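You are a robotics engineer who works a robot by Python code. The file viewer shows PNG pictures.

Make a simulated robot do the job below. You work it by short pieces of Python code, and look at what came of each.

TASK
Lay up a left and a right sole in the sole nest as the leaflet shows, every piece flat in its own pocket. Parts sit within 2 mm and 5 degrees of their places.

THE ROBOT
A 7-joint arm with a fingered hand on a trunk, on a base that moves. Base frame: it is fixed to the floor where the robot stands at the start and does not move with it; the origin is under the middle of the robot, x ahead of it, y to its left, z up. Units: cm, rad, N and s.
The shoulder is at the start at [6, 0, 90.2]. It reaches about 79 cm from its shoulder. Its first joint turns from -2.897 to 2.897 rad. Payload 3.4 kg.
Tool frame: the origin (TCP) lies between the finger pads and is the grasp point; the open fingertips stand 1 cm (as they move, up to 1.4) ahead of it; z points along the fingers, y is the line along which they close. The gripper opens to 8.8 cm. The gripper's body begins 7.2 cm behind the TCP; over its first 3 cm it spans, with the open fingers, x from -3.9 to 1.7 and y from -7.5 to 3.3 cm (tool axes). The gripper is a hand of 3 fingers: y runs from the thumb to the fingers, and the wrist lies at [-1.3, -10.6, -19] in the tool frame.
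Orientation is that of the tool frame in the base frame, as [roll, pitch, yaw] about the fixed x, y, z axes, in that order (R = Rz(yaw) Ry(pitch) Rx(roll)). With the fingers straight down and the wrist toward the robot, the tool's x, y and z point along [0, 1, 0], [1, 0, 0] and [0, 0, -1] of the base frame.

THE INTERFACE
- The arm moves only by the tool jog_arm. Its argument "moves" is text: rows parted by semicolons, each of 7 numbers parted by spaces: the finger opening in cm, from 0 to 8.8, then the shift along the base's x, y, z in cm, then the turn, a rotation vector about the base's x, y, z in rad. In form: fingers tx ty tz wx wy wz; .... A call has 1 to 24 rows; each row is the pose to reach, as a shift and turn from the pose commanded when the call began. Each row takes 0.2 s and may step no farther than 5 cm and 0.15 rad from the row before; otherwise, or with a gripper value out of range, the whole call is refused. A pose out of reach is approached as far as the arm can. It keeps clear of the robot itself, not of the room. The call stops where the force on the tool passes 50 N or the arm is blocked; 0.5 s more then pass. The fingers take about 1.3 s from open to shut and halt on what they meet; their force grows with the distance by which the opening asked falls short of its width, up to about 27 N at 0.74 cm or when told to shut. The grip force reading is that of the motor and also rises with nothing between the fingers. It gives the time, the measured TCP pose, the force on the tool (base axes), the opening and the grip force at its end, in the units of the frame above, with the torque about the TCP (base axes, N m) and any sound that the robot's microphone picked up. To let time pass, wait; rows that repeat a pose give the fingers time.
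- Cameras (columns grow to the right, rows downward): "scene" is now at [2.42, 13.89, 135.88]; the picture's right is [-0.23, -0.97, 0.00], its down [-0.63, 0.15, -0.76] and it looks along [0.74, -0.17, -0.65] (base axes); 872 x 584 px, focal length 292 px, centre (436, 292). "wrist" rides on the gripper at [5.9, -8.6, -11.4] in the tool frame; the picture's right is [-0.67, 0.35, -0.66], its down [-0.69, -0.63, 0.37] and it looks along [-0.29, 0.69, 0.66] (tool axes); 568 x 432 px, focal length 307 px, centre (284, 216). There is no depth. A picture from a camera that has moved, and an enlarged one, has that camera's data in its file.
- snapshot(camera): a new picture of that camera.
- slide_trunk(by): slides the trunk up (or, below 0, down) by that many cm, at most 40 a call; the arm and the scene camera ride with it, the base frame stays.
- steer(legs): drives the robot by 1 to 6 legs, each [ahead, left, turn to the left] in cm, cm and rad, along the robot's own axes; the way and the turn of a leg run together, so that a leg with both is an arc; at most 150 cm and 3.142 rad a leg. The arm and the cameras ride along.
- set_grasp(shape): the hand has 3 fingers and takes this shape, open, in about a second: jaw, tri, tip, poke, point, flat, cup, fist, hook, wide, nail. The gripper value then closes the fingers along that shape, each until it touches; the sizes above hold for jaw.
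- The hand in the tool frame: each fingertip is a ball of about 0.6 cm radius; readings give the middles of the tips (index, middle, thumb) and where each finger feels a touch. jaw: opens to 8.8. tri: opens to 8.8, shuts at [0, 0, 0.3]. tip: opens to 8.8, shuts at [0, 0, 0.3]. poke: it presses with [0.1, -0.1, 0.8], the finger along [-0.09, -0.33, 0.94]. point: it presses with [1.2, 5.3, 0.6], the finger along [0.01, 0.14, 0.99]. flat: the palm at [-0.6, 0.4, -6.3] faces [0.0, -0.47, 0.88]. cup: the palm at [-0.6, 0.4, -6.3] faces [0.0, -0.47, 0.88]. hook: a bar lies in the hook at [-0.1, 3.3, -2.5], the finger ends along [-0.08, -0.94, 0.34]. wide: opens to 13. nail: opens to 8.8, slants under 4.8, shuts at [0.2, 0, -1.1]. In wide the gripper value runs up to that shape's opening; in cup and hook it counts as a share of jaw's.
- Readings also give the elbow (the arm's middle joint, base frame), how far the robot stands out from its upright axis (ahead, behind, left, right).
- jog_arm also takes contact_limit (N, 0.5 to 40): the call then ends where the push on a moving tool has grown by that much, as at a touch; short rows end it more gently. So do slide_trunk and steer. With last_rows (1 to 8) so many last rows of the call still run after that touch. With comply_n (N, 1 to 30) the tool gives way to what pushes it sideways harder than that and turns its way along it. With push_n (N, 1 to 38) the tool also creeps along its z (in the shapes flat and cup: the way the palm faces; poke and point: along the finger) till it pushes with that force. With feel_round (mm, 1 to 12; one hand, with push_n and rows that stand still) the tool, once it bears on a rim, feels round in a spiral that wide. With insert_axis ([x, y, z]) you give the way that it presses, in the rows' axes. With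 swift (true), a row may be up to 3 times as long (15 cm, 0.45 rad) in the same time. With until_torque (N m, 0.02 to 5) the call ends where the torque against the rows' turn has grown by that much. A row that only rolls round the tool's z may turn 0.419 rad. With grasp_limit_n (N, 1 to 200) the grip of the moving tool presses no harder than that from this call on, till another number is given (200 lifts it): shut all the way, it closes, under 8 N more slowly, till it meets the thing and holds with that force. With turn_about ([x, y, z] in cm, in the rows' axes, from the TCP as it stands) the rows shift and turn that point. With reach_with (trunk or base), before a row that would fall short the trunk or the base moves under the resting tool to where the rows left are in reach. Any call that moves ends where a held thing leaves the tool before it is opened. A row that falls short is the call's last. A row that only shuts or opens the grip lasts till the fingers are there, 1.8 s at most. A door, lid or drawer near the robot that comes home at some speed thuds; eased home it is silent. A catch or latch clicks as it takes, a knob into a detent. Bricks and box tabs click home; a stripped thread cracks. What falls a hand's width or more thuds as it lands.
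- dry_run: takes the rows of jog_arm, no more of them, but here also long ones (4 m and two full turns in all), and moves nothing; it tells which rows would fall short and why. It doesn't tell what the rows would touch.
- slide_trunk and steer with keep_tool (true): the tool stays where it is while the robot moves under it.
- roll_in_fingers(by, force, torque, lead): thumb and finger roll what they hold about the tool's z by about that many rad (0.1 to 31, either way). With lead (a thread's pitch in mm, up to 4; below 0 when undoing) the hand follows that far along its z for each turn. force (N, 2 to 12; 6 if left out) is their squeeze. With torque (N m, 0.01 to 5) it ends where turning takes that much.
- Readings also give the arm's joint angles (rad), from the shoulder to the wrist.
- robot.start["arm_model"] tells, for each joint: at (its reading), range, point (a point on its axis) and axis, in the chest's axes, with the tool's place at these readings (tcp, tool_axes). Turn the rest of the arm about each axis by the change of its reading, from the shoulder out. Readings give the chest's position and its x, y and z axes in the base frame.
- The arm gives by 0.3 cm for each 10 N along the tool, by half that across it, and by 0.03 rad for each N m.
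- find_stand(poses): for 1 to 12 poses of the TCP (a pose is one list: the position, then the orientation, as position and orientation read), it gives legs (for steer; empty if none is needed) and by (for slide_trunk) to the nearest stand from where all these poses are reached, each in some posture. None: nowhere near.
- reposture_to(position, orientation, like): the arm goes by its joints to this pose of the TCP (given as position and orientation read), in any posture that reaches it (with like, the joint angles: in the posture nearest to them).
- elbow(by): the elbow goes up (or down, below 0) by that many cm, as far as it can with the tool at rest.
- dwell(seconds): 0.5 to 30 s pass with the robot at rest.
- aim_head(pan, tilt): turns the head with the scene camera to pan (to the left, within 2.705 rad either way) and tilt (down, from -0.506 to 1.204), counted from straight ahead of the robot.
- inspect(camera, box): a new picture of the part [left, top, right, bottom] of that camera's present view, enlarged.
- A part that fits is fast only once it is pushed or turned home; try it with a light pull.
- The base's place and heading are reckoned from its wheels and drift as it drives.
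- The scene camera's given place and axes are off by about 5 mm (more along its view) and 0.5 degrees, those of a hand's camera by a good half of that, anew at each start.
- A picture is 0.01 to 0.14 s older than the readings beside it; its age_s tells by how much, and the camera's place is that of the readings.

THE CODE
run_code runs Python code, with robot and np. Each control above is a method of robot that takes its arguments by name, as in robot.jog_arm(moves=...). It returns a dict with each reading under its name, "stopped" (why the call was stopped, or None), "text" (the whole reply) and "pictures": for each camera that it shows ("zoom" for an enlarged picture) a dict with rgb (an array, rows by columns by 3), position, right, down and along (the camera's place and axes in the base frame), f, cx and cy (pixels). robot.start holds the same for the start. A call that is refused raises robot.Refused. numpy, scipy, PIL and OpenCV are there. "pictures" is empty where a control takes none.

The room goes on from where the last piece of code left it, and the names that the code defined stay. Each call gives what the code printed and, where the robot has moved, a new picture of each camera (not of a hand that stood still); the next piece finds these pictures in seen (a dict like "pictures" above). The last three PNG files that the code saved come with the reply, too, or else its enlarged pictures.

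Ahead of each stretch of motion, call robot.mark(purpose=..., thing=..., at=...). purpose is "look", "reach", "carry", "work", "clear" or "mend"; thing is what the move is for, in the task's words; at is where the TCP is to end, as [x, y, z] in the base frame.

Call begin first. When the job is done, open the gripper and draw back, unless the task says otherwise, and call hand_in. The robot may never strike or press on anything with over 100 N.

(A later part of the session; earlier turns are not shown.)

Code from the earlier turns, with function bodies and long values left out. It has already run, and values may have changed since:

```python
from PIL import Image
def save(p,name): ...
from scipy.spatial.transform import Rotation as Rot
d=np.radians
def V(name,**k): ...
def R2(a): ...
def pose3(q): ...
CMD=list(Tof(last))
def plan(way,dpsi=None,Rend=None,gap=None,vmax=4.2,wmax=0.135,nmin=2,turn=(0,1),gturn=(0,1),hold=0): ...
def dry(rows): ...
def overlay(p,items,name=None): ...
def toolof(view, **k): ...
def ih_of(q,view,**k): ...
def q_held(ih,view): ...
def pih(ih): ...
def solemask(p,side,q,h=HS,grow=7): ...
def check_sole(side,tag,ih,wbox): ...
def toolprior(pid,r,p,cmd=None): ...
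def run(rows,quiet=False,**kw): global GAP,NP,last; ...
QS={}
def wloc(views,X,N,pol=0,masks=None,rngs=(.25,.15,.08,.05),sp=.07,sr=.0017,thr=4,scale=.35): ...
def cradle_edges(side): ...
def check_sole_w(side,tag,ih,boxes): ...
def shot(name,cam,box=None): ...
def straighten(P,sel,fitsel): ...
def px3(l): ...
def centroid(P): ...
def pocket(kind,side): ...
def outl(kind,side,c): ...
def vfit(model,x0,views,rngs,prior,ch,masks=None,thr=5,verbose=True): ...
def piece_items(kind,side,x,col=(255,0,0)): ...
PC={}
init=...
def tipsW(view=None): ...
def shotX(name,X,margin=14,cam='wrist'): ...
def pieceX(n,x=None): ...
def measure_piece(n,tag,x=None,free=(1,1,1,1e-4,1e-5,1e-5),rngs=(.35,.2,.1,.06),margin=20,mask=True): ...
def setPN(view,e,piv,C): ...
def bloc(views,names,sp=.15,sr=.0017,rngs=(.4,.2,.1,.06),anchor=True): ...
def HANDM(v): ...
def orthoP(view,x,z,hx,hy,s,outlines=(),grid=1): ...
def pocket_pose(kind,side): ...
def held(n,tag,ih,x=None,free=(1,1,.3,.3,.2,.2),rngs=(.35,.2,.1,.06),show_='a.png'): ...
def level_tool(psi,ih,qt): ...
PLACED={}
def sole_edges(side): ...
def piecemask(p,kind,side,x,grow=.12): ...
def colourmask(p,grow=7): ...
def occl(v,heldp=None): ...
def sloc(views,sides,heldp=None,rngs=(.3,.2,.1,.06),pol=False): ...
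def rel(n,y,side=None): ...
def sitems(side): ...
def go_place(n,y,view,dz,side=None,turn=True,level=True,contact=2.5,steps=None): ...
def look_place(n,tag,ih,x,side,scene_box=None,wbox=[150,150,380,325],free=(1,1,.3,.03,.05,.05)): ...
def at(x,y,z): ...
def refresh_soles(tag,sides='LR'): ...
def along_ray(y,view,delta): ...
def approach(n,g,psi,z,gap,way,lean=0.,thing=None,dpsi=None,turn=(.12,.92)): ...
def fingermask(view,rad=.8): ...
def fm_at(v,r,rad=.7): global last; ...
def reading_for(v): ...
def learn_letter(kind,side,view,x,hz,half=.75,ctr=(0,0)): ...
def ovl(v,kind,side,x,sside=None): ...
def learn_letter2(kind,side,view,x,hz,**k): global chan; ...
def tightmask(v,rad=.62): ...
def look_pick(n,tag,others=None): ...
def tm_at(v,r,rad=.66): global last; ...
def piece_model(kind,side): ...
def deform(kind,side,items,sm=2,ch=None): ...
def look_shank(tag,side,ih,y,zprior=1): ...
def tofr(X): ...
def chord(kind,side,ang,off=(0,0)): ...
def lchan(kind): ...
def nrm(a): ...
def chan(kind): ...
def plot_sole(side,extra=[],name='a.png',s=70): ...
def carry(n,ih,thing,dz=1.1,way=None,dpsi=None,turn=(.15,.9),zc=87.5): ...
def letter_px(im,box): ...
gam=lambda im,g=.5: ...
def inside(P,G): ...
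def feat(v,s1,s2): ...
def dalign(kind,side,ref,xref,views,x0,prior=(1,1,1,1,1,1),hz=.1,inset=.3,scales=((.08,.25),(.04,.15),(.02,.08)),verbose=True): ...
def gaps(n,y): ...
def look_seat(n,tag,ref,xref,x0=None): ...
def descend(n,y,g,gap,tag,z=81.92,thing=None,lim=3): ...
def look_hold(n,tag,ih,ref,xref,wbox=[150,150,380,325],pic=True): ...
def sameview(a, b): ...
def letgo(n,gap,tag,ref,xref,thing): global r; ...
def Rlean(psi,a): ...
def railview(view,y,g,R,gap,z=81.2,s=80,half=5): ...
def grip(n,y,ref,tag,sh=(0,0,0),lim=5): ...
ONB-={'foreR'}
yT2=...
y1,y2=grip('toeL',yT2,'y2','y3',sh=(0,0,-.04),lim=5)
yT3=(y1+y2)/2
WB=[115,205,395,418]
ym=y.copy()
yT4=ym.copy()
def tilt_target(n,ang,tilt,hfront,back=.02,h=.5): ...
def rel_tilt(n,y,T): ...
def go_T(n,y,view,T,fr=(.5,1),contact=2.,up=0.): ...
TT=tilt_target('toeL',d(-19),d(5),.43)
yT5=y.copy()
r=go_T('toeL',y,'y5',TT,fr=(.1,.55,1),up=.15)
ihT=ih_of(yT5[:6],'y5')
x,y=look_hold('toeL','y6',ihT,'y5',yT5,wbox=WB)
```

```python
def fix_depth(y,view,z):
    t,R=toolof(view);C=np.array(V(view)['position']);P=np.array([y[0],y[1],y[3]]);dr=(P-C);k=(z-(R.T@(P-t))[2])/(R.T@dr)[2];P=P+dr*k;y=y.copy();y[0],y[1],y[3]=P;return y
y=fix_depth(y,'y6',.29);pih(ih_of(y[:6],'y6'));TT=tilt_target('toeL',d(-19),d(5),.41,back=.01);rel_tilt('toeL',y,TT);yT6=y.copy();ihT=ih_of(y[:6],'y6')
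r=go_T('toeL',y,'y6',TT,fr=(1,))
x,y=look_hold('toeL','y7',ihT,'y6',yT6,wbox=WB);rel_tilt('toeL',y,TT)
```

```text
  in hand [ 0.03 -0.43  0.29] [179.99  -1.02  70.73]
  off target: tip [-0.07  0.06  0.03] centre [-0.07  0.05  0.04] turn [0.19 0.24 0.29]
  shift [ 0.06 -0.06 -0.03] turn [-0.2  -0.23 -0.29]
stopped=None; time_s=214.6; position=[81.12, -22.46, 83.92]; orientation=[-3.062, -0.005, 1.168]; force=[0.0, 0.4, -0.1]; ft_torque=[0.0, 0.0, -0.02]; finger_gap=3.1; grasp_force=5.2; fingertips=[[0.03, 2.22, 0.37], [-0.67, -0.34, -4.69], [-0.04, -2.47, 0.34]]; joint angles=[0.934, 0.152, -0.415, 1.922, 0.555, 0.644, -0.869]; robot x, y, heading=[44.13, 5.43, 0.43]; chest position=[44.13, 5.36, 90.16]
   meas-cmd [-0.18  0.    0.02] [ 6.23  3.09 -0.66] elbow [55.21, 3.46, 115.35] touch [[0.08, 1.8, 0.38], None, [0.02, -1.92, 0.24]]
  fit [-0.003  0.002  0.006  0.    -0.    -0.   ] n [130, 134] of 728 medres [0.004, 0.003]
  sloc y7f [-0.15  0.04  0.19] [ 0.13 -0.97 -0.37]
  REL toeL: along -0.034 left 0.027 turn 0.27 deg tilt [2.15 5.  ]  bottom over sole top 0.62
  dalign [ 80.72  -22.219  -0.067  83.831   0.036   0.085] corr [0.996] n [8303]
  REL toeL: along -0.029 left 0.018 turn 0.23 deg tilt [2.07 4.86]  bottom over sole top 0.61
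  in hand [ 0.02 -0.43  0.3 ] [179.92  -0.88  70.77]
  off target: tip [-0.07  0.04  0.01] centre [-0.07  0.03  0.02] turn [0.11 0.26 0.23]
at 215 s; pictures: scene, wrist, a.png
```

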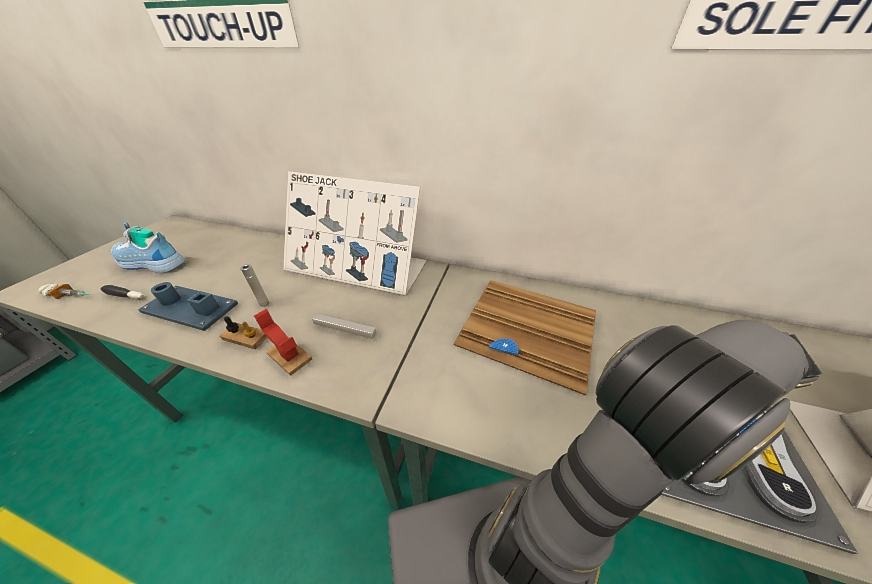

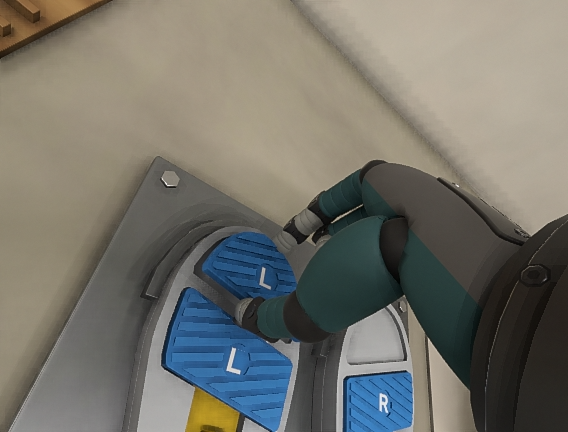

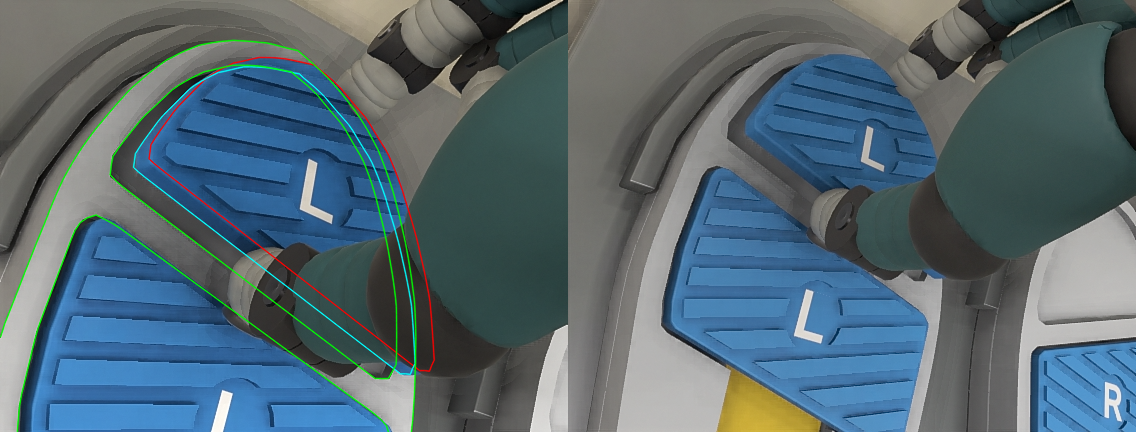

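```python
yT7=y.copy()
sh=np.r_[R2(QS['L'][2])@np.array([.075,-.035]),0.0]
r=run([(0.,CMD[0]+sh,CMD[1])],contact_limit=2)
x,y=look_hold('toeL','y8',ihT,'y6',yT6,wbox=WB);ec,rv=rel_tilt('toeL',y,TT)
def look_seat(n,tag,ref,xref,x0=None,wbox=WB):
    k,s=init[n][:2];tp=pocket_pose(k,s);xs=np.array([tp[0],tp[1],tp[2],tp[3]-.3+xref[7],0,0,xref[6],xref[7]])
    shot(tag+'f','wrist');shot(tag+'z','wrist',wbox);sloc([tag+'f',tag+'z'],s,(k,s,xs));shotX(tag+'c',pieceX(n,xs),20)
    y=dalign(k,s,ref,xref,[tag+'c'],xs if x0 is None else x0,scales=((.12,.35),(.08,.25),(.04,.15),(.02,.08)));rel(n,y)
    Image.fromarray(np.hstack([overlay(V(tag+'c'),piece_items(k,s,xs)),gam(V(tag+'c')['rgb'],.7)])).save('a.png');return y
if np.abs(ec[:2]).max()<.04 and abs(rv[2])<d(.6):
    yT8=y.copy();y=letgo('toeL',3.95,'y9','y8',yT8,'left toe pad')
```

```text
stopped=None; time_s=215.3; position=[81.25, -22.52, 84.09]; orientation=[-3.062, -0.005, 1.168]; force=[0.7, -0.4, -0.6]; ft_torque=[0.04, -0.01, 0.0]; finger_gap=3.1; grasp_force=5.3; fingertips=[[0.03, 2.22, 0.37], [-0.67, -0.34, -4.69], [-0.04, -2.47, 0.34]]; joint angles=[0.934, 0.159, -0.415, 1.915, 0.56, 0.644, -0.873]; robot x, y, heading=[44.13, 5.43, 0.43]; chest position=[44.13, 5.36, 90.16]
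   meas-cmd [-0.12 -0.02  0.19] [ 6.23  3.09 -0.66] elbow [55.53, 3.19, 115.15] touch [[0.07, 1.75, 0.46], None, [-0.01, -1.89, 0.32]]
  fit [-0.003  0.002  0.006  0.    -0.001  0.   ] n [131, 134] of 728 medres [0.003, 0.002]
  sloc y8f [-0.11 -0.02  0.09] [ 0.33 -1.11 -0.2 ]
  REL toeL: along 0.073 left -0.077 turn 0.26 deg tilt [2.13 5.02]  bottom over sole top 0.58
  dalign [ 80.805 -22.312  -0.066  83.808   0.037   0.089] corr [0.993] n [8304]
  REL toeL: along 0.063 left -0.068 turn 0.28 deg tilt [2.11 5.1 ]  bottom over sole top 0.59
  in hand [ 0.03 -0.45  0.28] [179.97  -1.11  70.71]
  off target: tip [ 0.02 -0.04 -0.02] centre [ 0.02 -0.06 -0.01] turn [0.15 0.5  0.29]
at 215 s; pictures: scene, wrist, a.png
```

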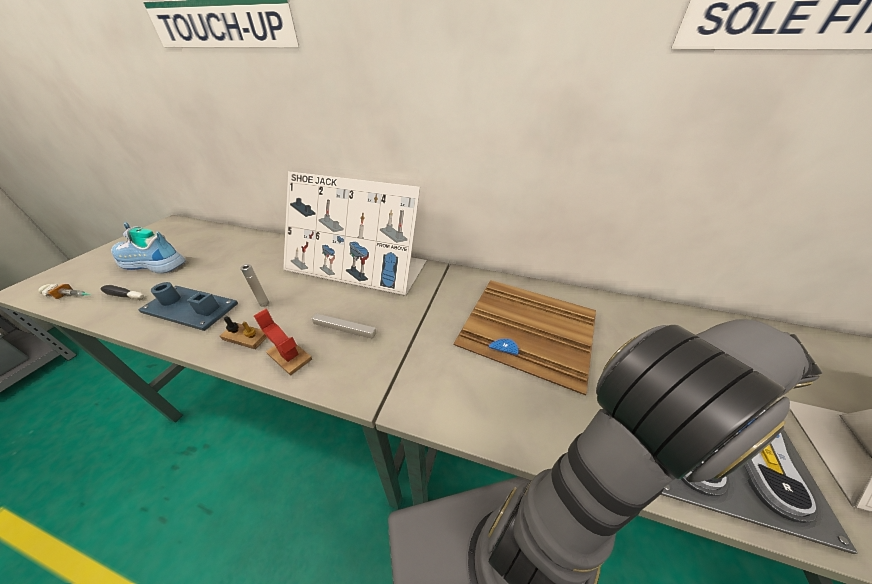

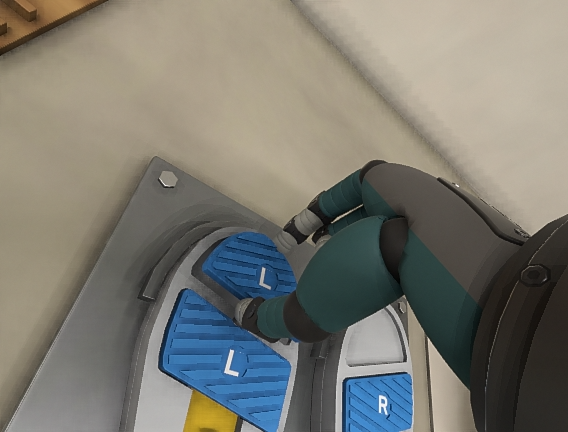

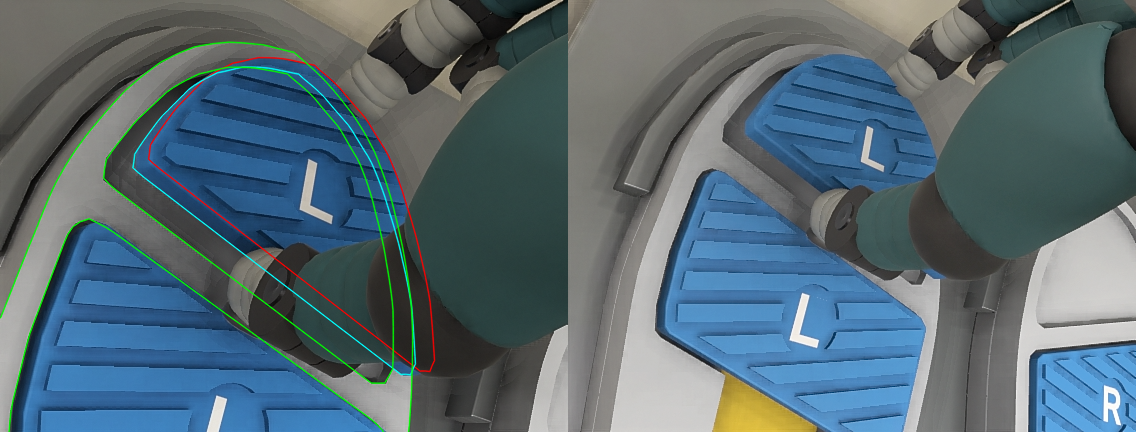

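```python
sh=np.r_[R2(QS['L'][2])@np.array([0.,.075]),0.0]
r=run([(0.,CMD[0]+sh,CMD[1])],contact_limit=2)
x,y=look_hold('toeL','y8',ihT,'y6',yT6,wbox=WB);ec,rv=rel_tilt('toeL',y,TT)
if np.abs(ec[:2]).max()<.045 and abs(rv[2])<d(.6):
    yT8=y.copy();y=letgo('toeL',3.95,'y9','y8',yT8,'left toe pad')
```

```text
stopped=None; time_s=215.9; position=[81.24, -22.4, 83.84]; orientation=[-3.062, -0.005, 1.168]; force=[-1.0, 0.4, -0.2]; ft_torque=[-0.01, 0.0, 0.0]; finger_gap=3.1; grasp_force=5.5; fingertips=[[0.03, 2.22, 0.37], [-0.67, -0.34, -4.69], [-0.04, -2.47, 0.34]]; joint angles=[0.932, 0.157, -0.414, 1.918, 0.559, 0.641, -0.869]; robot x, y, heading=[44.13, 5.43, 0.43]; chest position=[44.13, 5.36, 90.16]
   meas-cmd [-0.14  0.03 -0.06] [ 6.23  3.09 -0.66] elbow [55.53, 3.19, 115.15] touch [[0.11, 1.79, 0.32], None, [0.06, -1.92, 0.32]]
  fit [-0.003  0.002  0.005  0.    -0.     0.   ] n [123, 129] of 728 medres [0.004, 0.002]
  sloc y8f [-0.09 -0.06  0.1 ] [ 0.4  -0.68  0.13]
  REL toeL: along 0.112 left -0.019 turn 0.25 deg tilt [2.07 5.02]  bottom over sole top 0.54
  dalign [ 80.849 -22.258  -0.067  83.765   0.036   0.089] corr [0.993] n [8306]
  REL toeL: along 0.103 left -0.011 turn 0.27 deg tilt [2.05 5.09]  bottom over sole top 0.54
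  in hand [ 0.03 -0.45  0.28] [179.97  -1.1   70.71]
  off target: tip [ 0.06  0.01 -0.07] centre [ 0.06  0.   -0.05] turn [0.08 0.49 0.27]
at 216 s; pictures: scene, wrist, a.png
```

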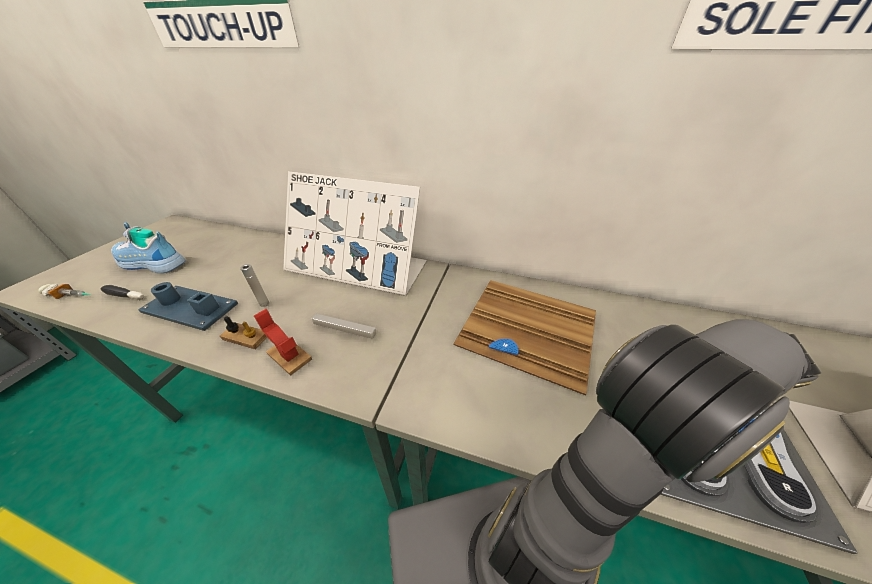

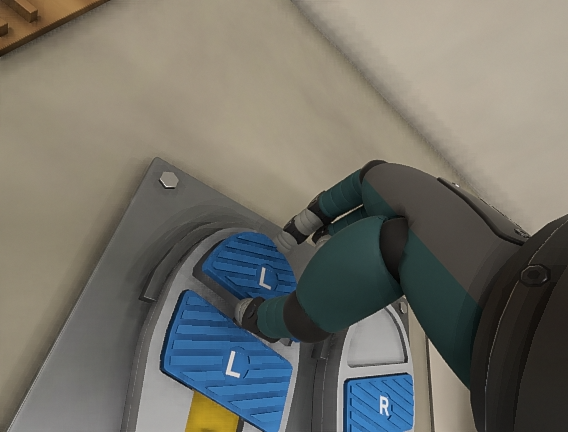

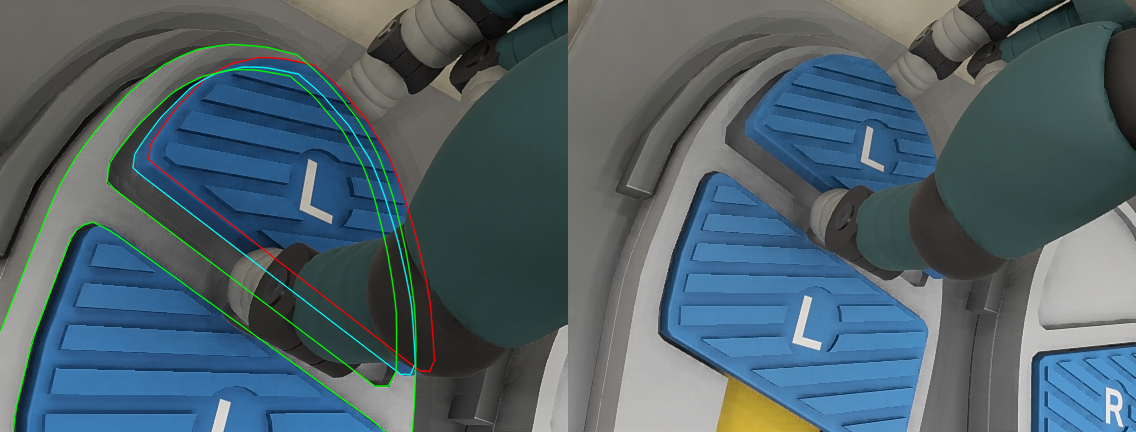

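```python
yT8=y.copy();y=letgo('toeL',3.95,'y9','y8',yT8,'left toe pad')
```

```text
stopped=None; time_s=217.2; position=[81.24, -22.38, 83.84]; orientation=[-3.062, -0.005, 1.168]; force=[0.0, 1.0, 0.3]; ft_torque=[0.02, -0.03, -0.01]; finger_gap=3.88; grasp_force=0.1; fingertips=[[0.01, 2.62, 0.4], [-0.72, -0.34, -4.07], [0.0, -2.72, 0.3]]; joint angles=[0.932, 0.157, -0.414, 1.918, 0.559, 0.641, -0.869]; robot x, y, heading=[44.13, 5.43, 0.43]; chest position=[44.13, 5.36, 90.16]
   meas-cmd [-0.14  0.05 -0.06] [ 6.23  3.09 -0.66] elbow [55.53, 3.19, 115.15] touch None
  fit [-0.001  0.001  0.004  0.    -0.    -0.   ] n [102, 115] of 728 medres [0.004, 0.003]
  sloc y9f [-0.06 -0.03  0.09] [ 0.2  -0.35 -0.29]
  dalign [ 80.812 -22.156  -0.075  83.164  -0.002  -0.041] corr [0.918] n [7906]
  REL toeL: along 0.059 left 0.088 turn -0.23 deg tilt [-0.14 -2.35]  bottom over sole top -0.06
    [2.5 0.5] over edge -0.03 height over sole top 0.04
    [2.3 1.2] over edge -0.01 height over sole top 0.04
    [2.  1.9] over edge 0.00 height over sole top 0.02
    [1.5 2.4] over edge 0.01 height over sole top 0.00
    [0.9 2.9] over edge 0.00 height over sole top -0.02
    [0.2 3.2] over edge 0.00 height over sole top -0.05
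    [-0.6  3.4] over edge -0.05 height over sole top -0.08
    [-0.9  2.8] over edge -0.17 height over sole top -0.09
    [-1.1  2. ] over edge -0.17 height over sole top -0.10
    [-1.3  1.3] over edge -0.17 height over sole top -0.11
    [-1.6  0.6] over edge -0.16 height over sole top -0.12
    [-1.8 -0.1] over edge -0.16 height over sole top -0.12
    [-2.  -0.9] over edge -0.16 height over sole top -0.13
    [-2.2 -1.6] over edge -0.16 height over sole top -0.14
    [-2.4 -2.3] over edge -0.15 height over sole top -0.15
    [-2.5 -3.1] over edge -0.23 height over sole top -0.16
    [-1.7 -3.1] over edge -0.19 height over sole top -0.13
    [-1. -3.] over edge -0.18 height over sole top -0.10
    [-0.3 -2.7] over edge -0.17 height over sole top -0.07
    [ 0.4 -2.3] over edge -0.15 height over sole top -0.04
    [ 1.  -1.9] over edge -0.14 height over sole top -0.02
    [ 1.6 -1.4] over edge -0.11 height over sole top 0.00
    [ 2.  -0.8] over edge -0.08 height over sole top 0.02
    [ 2.4 -0.1] over edge -0.07 height over sole top 0.04
at 217 s; pictures: scene, wrist, a.png
```

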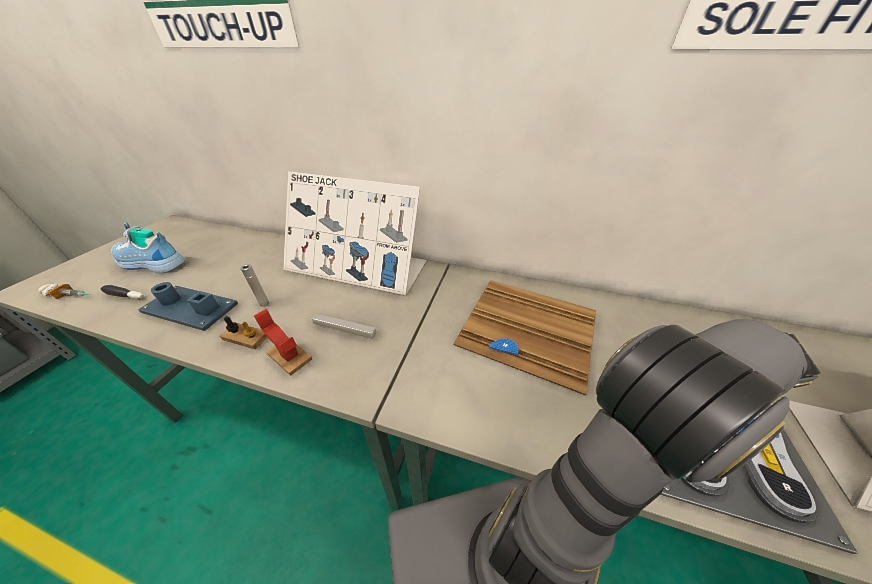

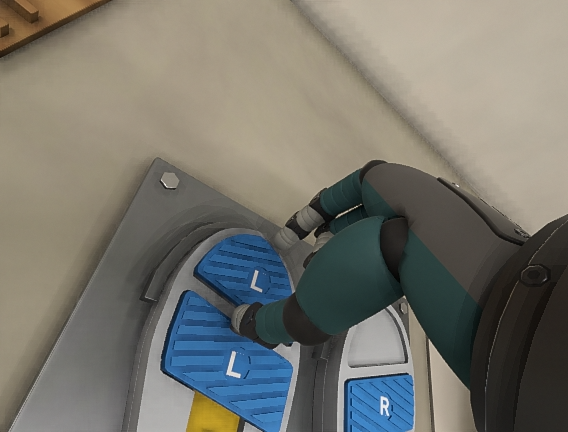

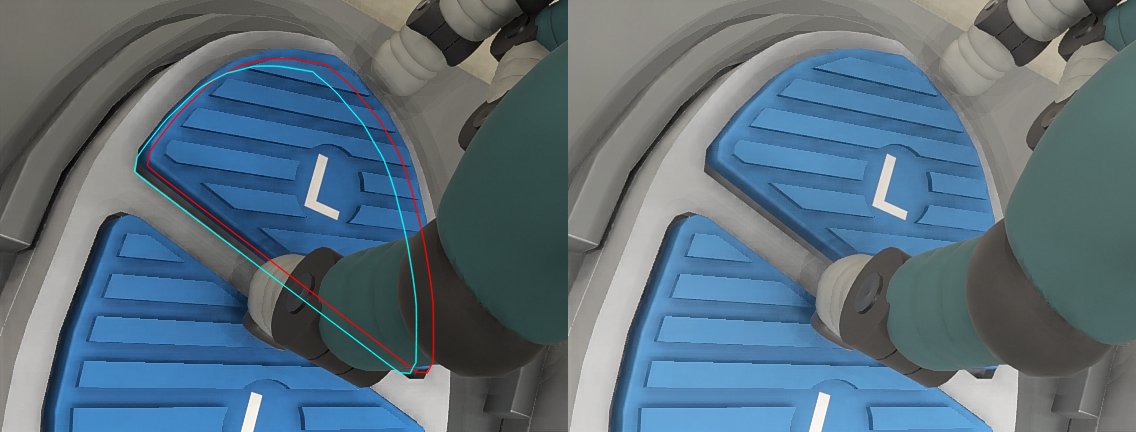

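```python
robot.mark(purpose='mend',thing='left toe pad',at=[float(v) for v in CMD[0]])
r=run([(3.4,CMD[0].copy(),CMD[1]),(3.15,CMD[0].copy(),CMD[1]),(2.9,CMD[0].copy(),CMD[1])],grasp_limit_n=2)
y=look_seat('toeL','y10','y8',yT8);gaps('toeL',y)
```

```text
stopped=None; time_s=218.6; position=[81.25, -22.39, 83.84]; orientation=[-3.062, -0.005, 1.168]; force=[0.3, 0.7, 0.1]; ft_torque=[0.01, 0.0, 0.01]; finger_gap=3.09; grasp_force=0.1; fingertips=[[0.02, 2.08, 0.24], [-0.71, -0.28, -4.1], [0.07, -2.05, 0.18]]; joint angles=[0.932, 0.157, -0.414, 1.918, 0.559, 0.641, -0.869]; robot x, y, heading=[44.13, 5.43, 0.43]; chest position=[44.13, 5.36, 90.16]
   meas-cmd [-0.13  0.04 -0.06] [ 6.23  3.09 -0.66] elbow [55.53, 3.19, 115.15] touch None
  fit [-0.006  0.001  0.008  0.    -0.002 -0.   ] n [112, 110] of 728 medres [0.003, 0.002]
  sloc y10f [-0.01 -0.07  0.1 ] [ 0.14 -2.6  -3.09]
  dalign [ 80.7   -22.119  -0.068  83.042  -0.001   0.012] corr [0.954] n [6033]
  REL toeL: along -0.055 left 0.117 turn 0.16 deg tilt [-0.06  0.68]  bottom over sole top -0.18
    [2.5 0.5] over edge -0.18 height over sole top -0.21
    [2.3 1.2] over edge -0.13 height over sole top -0.21
    [2.  1.9] over edge -0.10 height over sole top -0.20
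    [1.5 2.4] over edge -0.07 height over sole top -0.20
    [0.9 2.9] over edge -0.04 height over sole top -0.19
    [0.2 3.2] over edge -0.03 height over sole top -0.19
    [-0.6  3.4] over edge 0.02 height over sole top -0.18
    [-0.9  2.8] over edge -0.01 height over sole top -0.17
    [-1.1  2. ] over edge -0.02 height over sole top -0.17
    [-1.3  1.3] over edge -0.02 height over sole top -0.17
    [-1.6  0.6] over edge -0.02 height over sole top -0.16
    [-1.8 -0.1] over edge -0.02 height over sole top -0.16
    [-2.  -0.9] over edge -0.02 height over sole top -0.15
    [-2.2 -1.6] over edge -0.03 height over sole top -0.15
    [-2.4 -2.3] over edge -0.03 height over sole top -0.15
    [-2.5 -3.1] over edge -0.14 height over sole top -0.14
    [-1.7 -3.1] over edge -0.23 height over sole top -0.15
    [-1. -3.] over edge -0.24 height over sole top -0.16
    [-0.3 -2.7] over edge -0.24 height over sole top -0.17
    [ 0.4 -2.3] over edge -0.24 height over sole top -0.18
    [ 1.  -1.9] over edge -0.24 height over sole top -0.19
    [ 1.6 -1.4] over edge -0.23 height over sole top -0.19
    [ 2.  -0.8] over edge -0.22 height over sole top -0.20
    [ 2.4 -0.1] over edge -0.21 height over sole top -0.20
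at 219 s; pictures: scene, wrist, a.png
```

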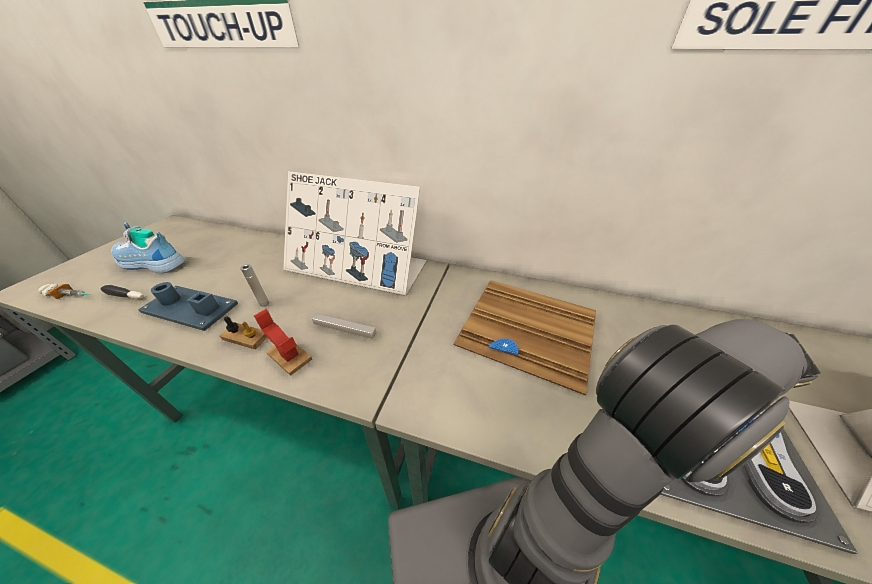

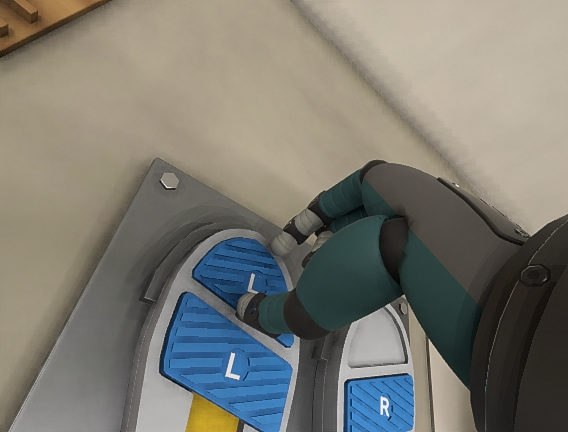

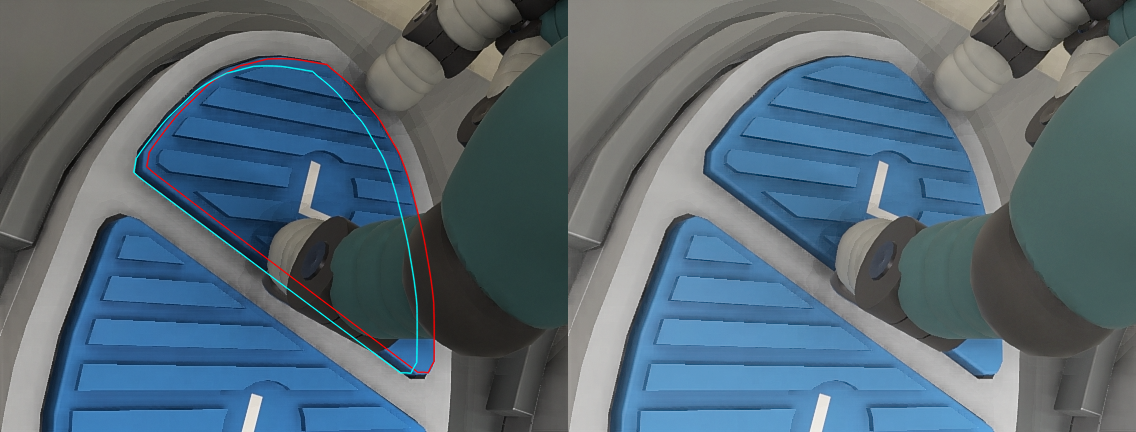

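```python
yy=y.copy();C=np.array(V('y10c')['position']);P=np.array([y[0],y[1],y[3]]);P=P+(P-C)*(82.95-P[2])/(P-C)[2]
PLACED['toe','L']=np.array([P[0],P[1],y[2],82.95,0,0,.112,.5]);ONB-={'toeL'}
PC['toeR'][6:8]=[.112,.5];gT=(0.26,0.06);print(chord('toe','R',d(19)))
psi=PC['toeR'][2]+d(19);print(np.degrees(psi))
r=approach('toeR',gT,psi,84.0,4.55,[[82.5,-14,88],[85.6,5,87.6]],thing='right toe pad',turn=(.2,.9))
if r and not r['stopped']: y=look_pick('toeR','z1')
shot('z1s','scene',[590,362,872,551]);save(V('z1s'),'b.png')
```

```text
(array([0.25, 0.09]), np.float64(3.709793727462336), np.float64(8.7), np.float64(-2.5))
-3.9376190380743563
rows 15
DRY every row is in reach
fingertips at the last pose, as now bent (base frame): [[89.2, 11.5, 83.8], [86.7, 10.9, 88.1], [85.0, 11.8, 83.9]]
stopped=None; time_s=221.9; position=[87.03, 11.77, 84.08]; orientation=[3.141, 0.0, 1.494]; force=[0.1, 0.5, 0.2]; ft_torque=[-0.01, -0.01, -0.02]; finger_gap=4.5; grasp_force=0.1; fingertips=[[-0.04, 2.92, 0.3], [-0.71, -0.28, -4.1], [0.0, -3.05, 0.26]]; joint angles=[0.661, -0.192, 0.33, 2.3, -0.136, 0.391, 0.298]; robot x, y, heading=[44.13, 5.43, 0.43]; chest position=[44.13, 5.41, 90.16]
   meas-cmd [-0.08  0.2   0.08] [-0.04 -0.59 -8.07] elbow [48.36, 9.25, 116.13] touch None
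  vfit [86.816 11.632 -0.401 81.66  -0.     0.     0.112  0.5  ] n [84] of 119 medres [0.008]
  piece minus known [-0.04  0.01] -0.05 tool [87.11 11.65 84.04] cmd [87.11 11.57 84.  ]
at 222 s; pictures: scene, wrist, a.png, b.png
```

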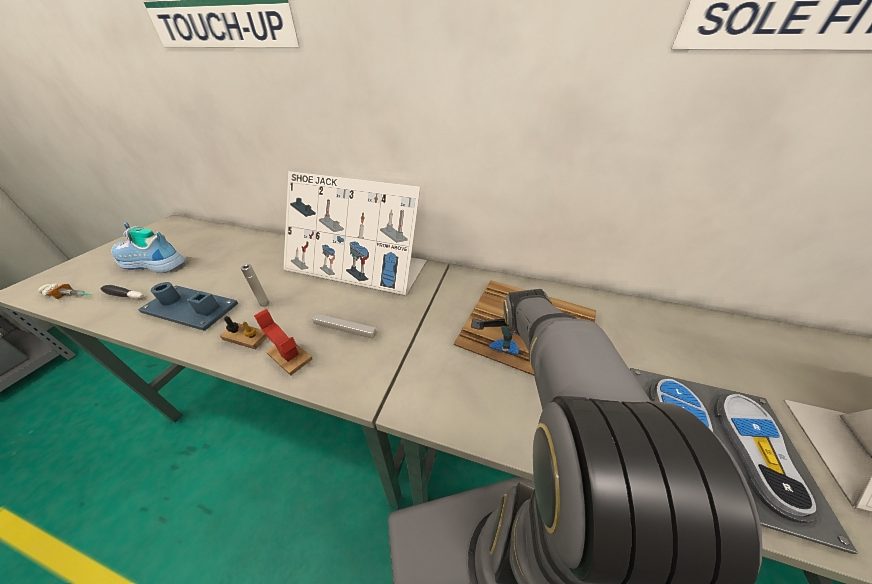

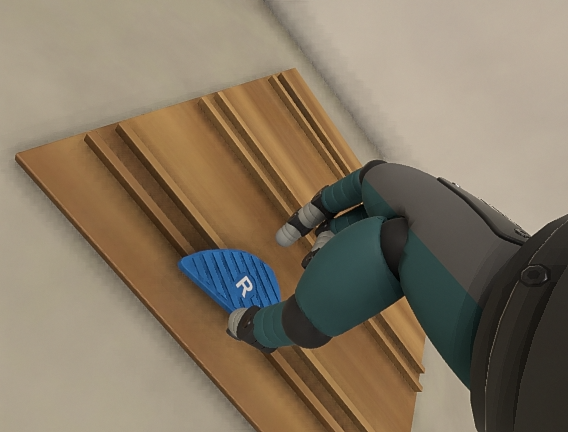

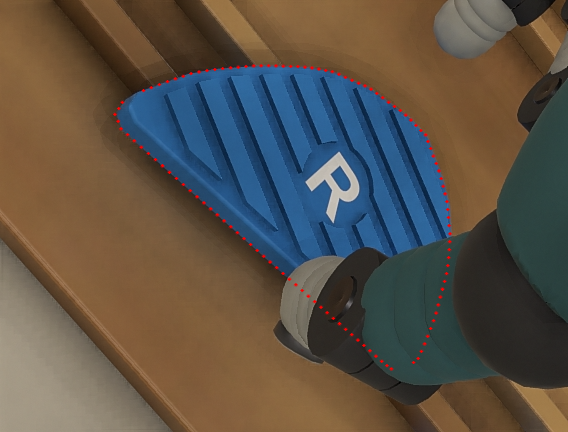

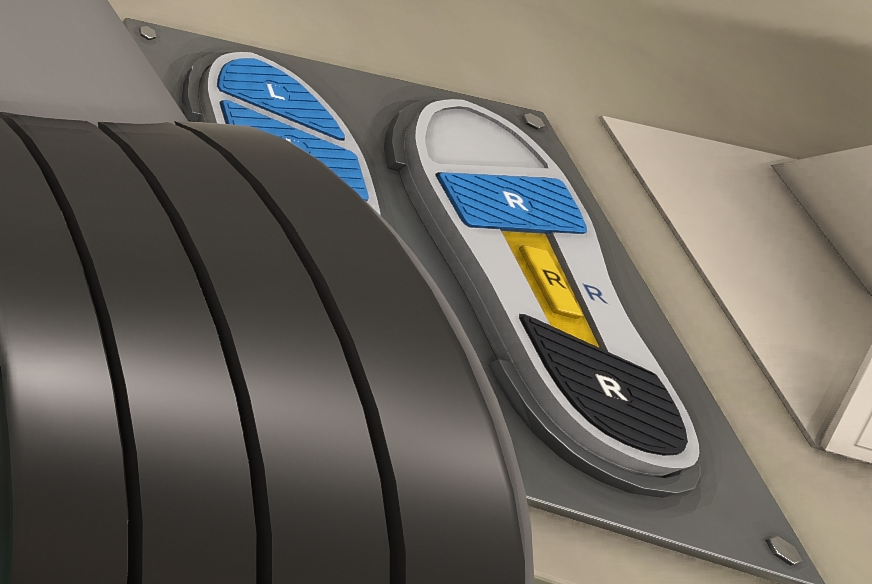

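```python
yU1=y.copy()
yq=vfit(piece_model('toe','R'),yU1,[V('z1')],(.2,.1,.06),[1,1,1,1e-6,1e-6,1e-6,1,1e-6],chan('toe'),masks=[tightmask('z1',.72)])
yU2=descend('toeR',yq,gT,4.55,'z2',z=81.93,thing='right toe pad')
yq2=vfit(piece_model('toe','R'),yU2,[V('z2')],(.2,.1,.06),[1,1,1,1e-6,1e-6,1e-6,1,1e-6],chan('toe'),masks=[tightmask('z2',.72)])
yq3=vfit(piece_model('toe','R'),yU2,[V('z2')],(.2,.1,.06),[1,1,1,1e-6,1e-6,1e-6,1,.05],chan('toe'),masks=[tightmask('z2',.72)])
e1=dalign('toe','R','z1',yq,['z2'],yq2);print(e1[:4]-yq2[:4])
e1=dalign('toe','L','y1',np.r_[91.353,-4.,-.015,81.66,0,0,.11,.5],['y2'],yT2);print(e1[:4]-yT2[:4])
```

```text
vfit [86.811 11.604 -0.408 81.66  -0.     0.     0.096  0.5  ] n [84] of 119 medres [0.005]
  target [87.14 11.57 81.93] from [87.11 11.65 84.04]
stopped=None; time_s=223.4; position=[87.0, 11.54, 82.02]; orientation=[3.139, 0.0, 1.494]; force=[-0.2, 0.4, -0.5]; ft_torque=[-0.03, 0.03, -0.01]; finger_gap=4.5; grasp_force=0.0; fingertips=[[-0.04, 2.92, 0.3], [-0.71, -0.28, -4.1], [0.0, -3.05, 0.26]]; joint angles=[0.686, -0.15, 0.353, 2.335, -0.192, 0.318, 0.347]; robot x, y, heading=[44.13, 5.43, 0.43]; chest position=[44.13, 5.4, 90.16]
   meas-cmd [-0.14 -0.03  0.09] [-0.19 -2.59 -8.07] elbow [49.46, 9.68, 116.35] touch None
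  vfit [86.742 11.73  -0.41  81.66  -0.     0.     0.096  0.5  ] n [79] of 119 medres [0.005]
  in hand [ 0.15 -0.4   0.33] [179.9   -0.11 109.18]
  chord centre in tool [ 0.12 -0.14  0.33] tips mid [-0.02 -0.06  0.  ]
  vfit [86.748 11.75  -0.405 81.66  -0.     0.     0.107  0.5  ] n [79] of 119 medres [0.004]
  vfit [86.734 11.75  -0.404 81.66  -0.     0.     0.095  0.45 ] n [79] of 119 medres [0.004]
  dalign [86.802 11.701 -0.411 81.58  -0.003 -0.002] corr [0.974] n [7832]
[ 0.05 -0.05 -0.01 -0.08]
  dalign [91.331 -4.014 -0.014 81.633  0.001 -0.002] corr [0.947] n [7782]
[ 0.02 -0.01  0.   -0.03]
at 223 s; pictures: scene, wrist, a.png
```

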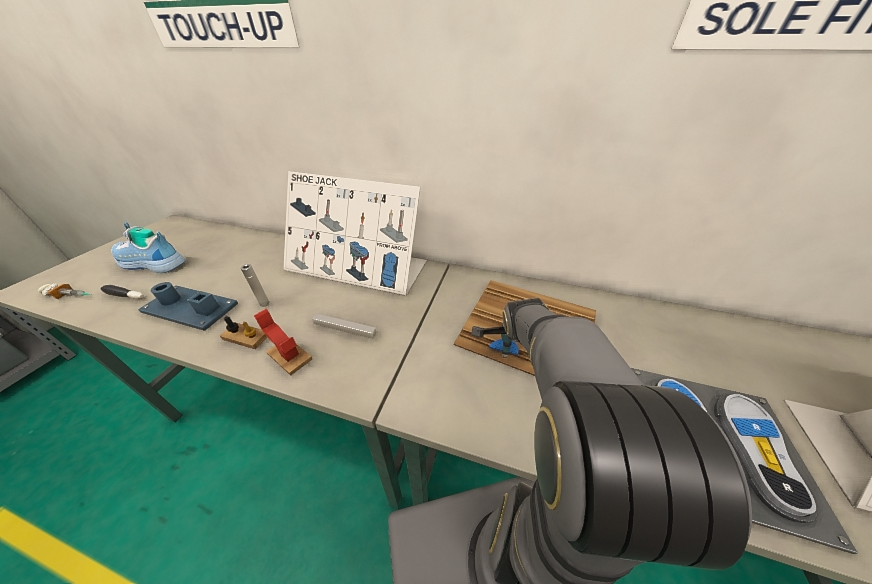

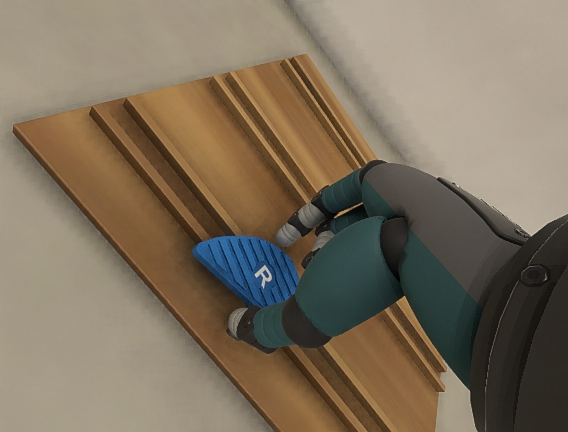

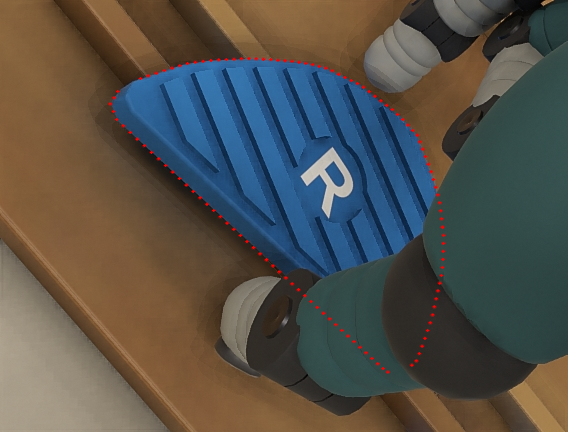

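```python
y0=yq2.copy();y0[3]=81.60;y0[6]=.09
yU2=vfit(piece_model('toe','R'),y0,[V('z2')],(.2,.1,.06),[1,1,1,1e-6,1e-6,1e-6,1,1e-6],chan('toe'),masks=[tightmask('z2',.72)]);pih(ih_of(yU2[:6],'z2'))
y1,y2=grip('toeR',yU2,'z2','z3',sh=(0,.08,-.08),lim=5)
```

```text
vfit [86.789 11.718 -0.405 81.6   -0.     0.     0.097  0.5  ] n [79] of 119 medres [0.004]
  in hand [ 0.14 -0.35  0.39] [179.9   -0.11 108.89]
stopped=None; time_s=224.9; position=[87.09, 11.74, 81.99]; orientation=[3.139, 0.0, 1.494]; force=[1.2, -0.2, 0.1]; ft_torque=[0.04, 0.05, -0.07]; finger_gap=3.41; grasp_force=4.6; fingertips=[[0.01, 2.27, 0.24], [-0.69, -0.39, -4.5], [-0.03, -2.43, 0.21]]; joint angles=[0.689, -0.147, 0.36, 2.335, -0.202, 0.314, 0.361]; robot x, y, heading=[44.13, 5.43, 0.43]; chest position=[44.13, 5.41, 90.16]
   meas-cmd [-0.05  0.09  0.14] [-0.19 -2.59 -8.07] elbow [49.35, 9.25, 116.25] touch [[0.04, 1.77, 0.27], None, [-0.05, -1.86, 0.21]]
  vfit [86.779 11.699 -0.403 81.6   -0.01  -0.002  0.097  0.5  ] n [66] of 119 medres [0.004]
  in hand [ 0.02 -0.36  0.29] [179.5    0.22 108.67]
  dalign [86.789 11.681 -0.395 81.6   -0.003  0.001] corr [0.961] n [7703]
  in hand [-0.   -0.35  0.29] [179.83  -0.09 108.22]
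at 225 s; pictures: scene, wrist, a.png
```

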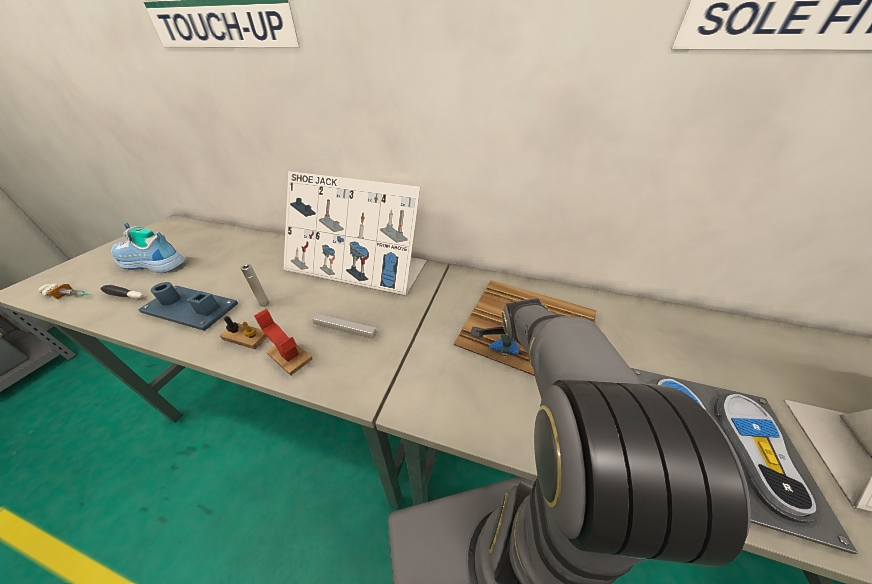

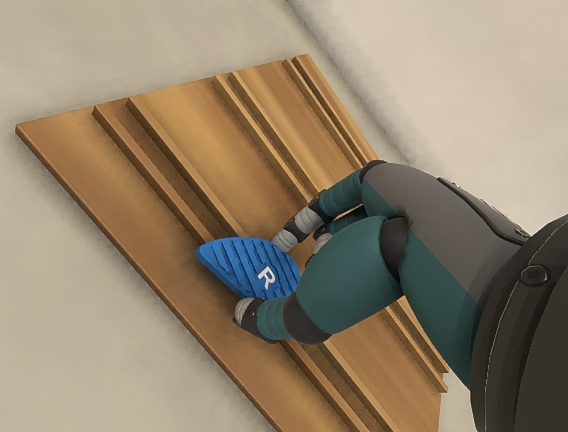

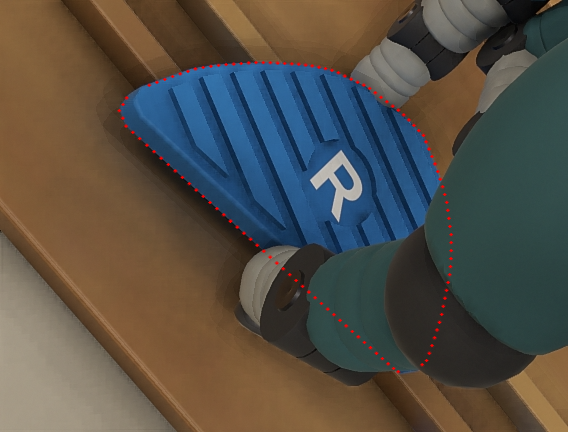

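```python
yU3=(y1+y2)/2;ihU=ih_of(yU3[:6],'z3')
learn_letter2('toe','R','z3',yU3,0.1,half=.85)
TT=tilt_target('toeR',d(19),d(5),.42,back=.02)
Rn=TT[1]@ihU[1].T;tn=TT[0]-Rn@ihU[0];print(tn,'wrist',tn+Rn@[-1.3,-10.6,-19])
robot.mark(purpose='carry',thing='right toe pad',at=[float(v) for v in tn])
tn=tn+[.08,.03,.6];p0=CMD[0].copy();u=tn-p0;u[2]=0;L=np.linalg.norm(u);u/=L
rows=[(0.,p0+[0,0,.6],CMD[1])];CMD[0]=p0+[0,0,.6]
rows+=plan([p0+u*.8+[0,0,2.4],np.r_[(p0+u*L*.5)[:2],88],tn-u*1.2+[0,0,1.5],tn],Rend=Rn,gap=0.,turn=(.15,.9),vmax=3.8);CMD[0]=p0
rows=[(0.,p,R) for g,p,R in rows];rr=dry(rows)
if 'every row' in rr['text']:
    r=run(rows)
    if not r['stopped']:
        x,y=look_hold('toeR','z4',ihU,'z3',yU3,wbox=WB);rel_tilt('toeR',y,TT)
        yv=vfit(piece_model('toe','R'),x,[V('z4')],(.3,.2,.1,.06),[1,1,.3,.03,.1,.1,1e-6,1e-6],chan('toe'),masks=[tightmask('z4',.72)]);pih(ih_of(yv[:6],'z4'));rel_tilt('toeR',yv,TT)
```

```text
letter toe R 48 [-0.5  -0.47] [0.43 0.4 ]
[ 80.09 -33.05  84.08] wrist [ 71.59 -36.11 103.92]
DRY every row is in reach
fingertips at the last pose, as now bent (base frame): [[82.3, -32.6, 84.3], [80.4, -33.8, 89.2], [77.8, -33.5, 84.7]]
stopped=None; time_s=230.1; position=[80.13, -33.09, 84.86]; orientation=[-3.058, -0.009, 1.756]; force=[0.0, -1.3, -0.1]; ft_torque=[0.01, 0.04, 0.03]; finger_gap=3.38; grasp_force=5.9; fingertips=[[0.01, 2.27, 0.24], [-0.74, -0.26, -4.75], [0.1, -2.32, 0.26]]; joint angles=[1.192, 0.705, -0.574, 1.18, 0.944, 1.353, -1.613]; robot x, y, heading=[44.13, 5.43, 0.43]; chest position=[44.14, 5.41, 90.01]
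   meas-cmd [-0.04 -0.07  0.18] [ 4.34 -2.08 -4.68] elbow [62.08, -6.59, 108.19] touch [[0.0, 1.68, 0.31], None, [0.22, -1.91, 0.17]]
  fit [-0.002  0.001  0.003 -0.    -0.     0.   ] n [129, 109] of 728 medres [0.003, 0.002]
  sloc z4f [-0.07 -0.    0.12] [-0.32  0.01  0.62]
  REL toeR: along 0.037 left -0.013 turn -0.25 deg tilt [-0.75  4.8 ]  bottom over sole top 1.36
  dalign [ 79.748 -33.056  -0.187  84.567   0.001   0.09 ] corr [0.965] n [7604]
  REL toeR: along 0.054 left 0.072 turn -3.19 deg tilt [0.05 5.13]  bottom over sole top 1.35
  in hand [ 0.08 -0.31  0.3 ] [-179.62   -0.39  111.35]
  off target: tip [ 0.06 -0.04  0.74] centre [0.02 0.06 0.74] turn [ 0.71  0.34 -3.23]
  vfit [ 79.749 -33.056  -0.192  84.572  -0.005   0.098   0.097   0.5  ] n [112] of 167 medres [0.004]
  in hand [ 0.08 -0.31  0.29] [179.94  -0.79 111.64]
  off target: tip [ 0.06 -0.05  0.73] centre [0.02 0.06 0.75] turn [ 0.23  0.73 -3.49]
at 230 s; pictures: scene, wrist, a.png
```

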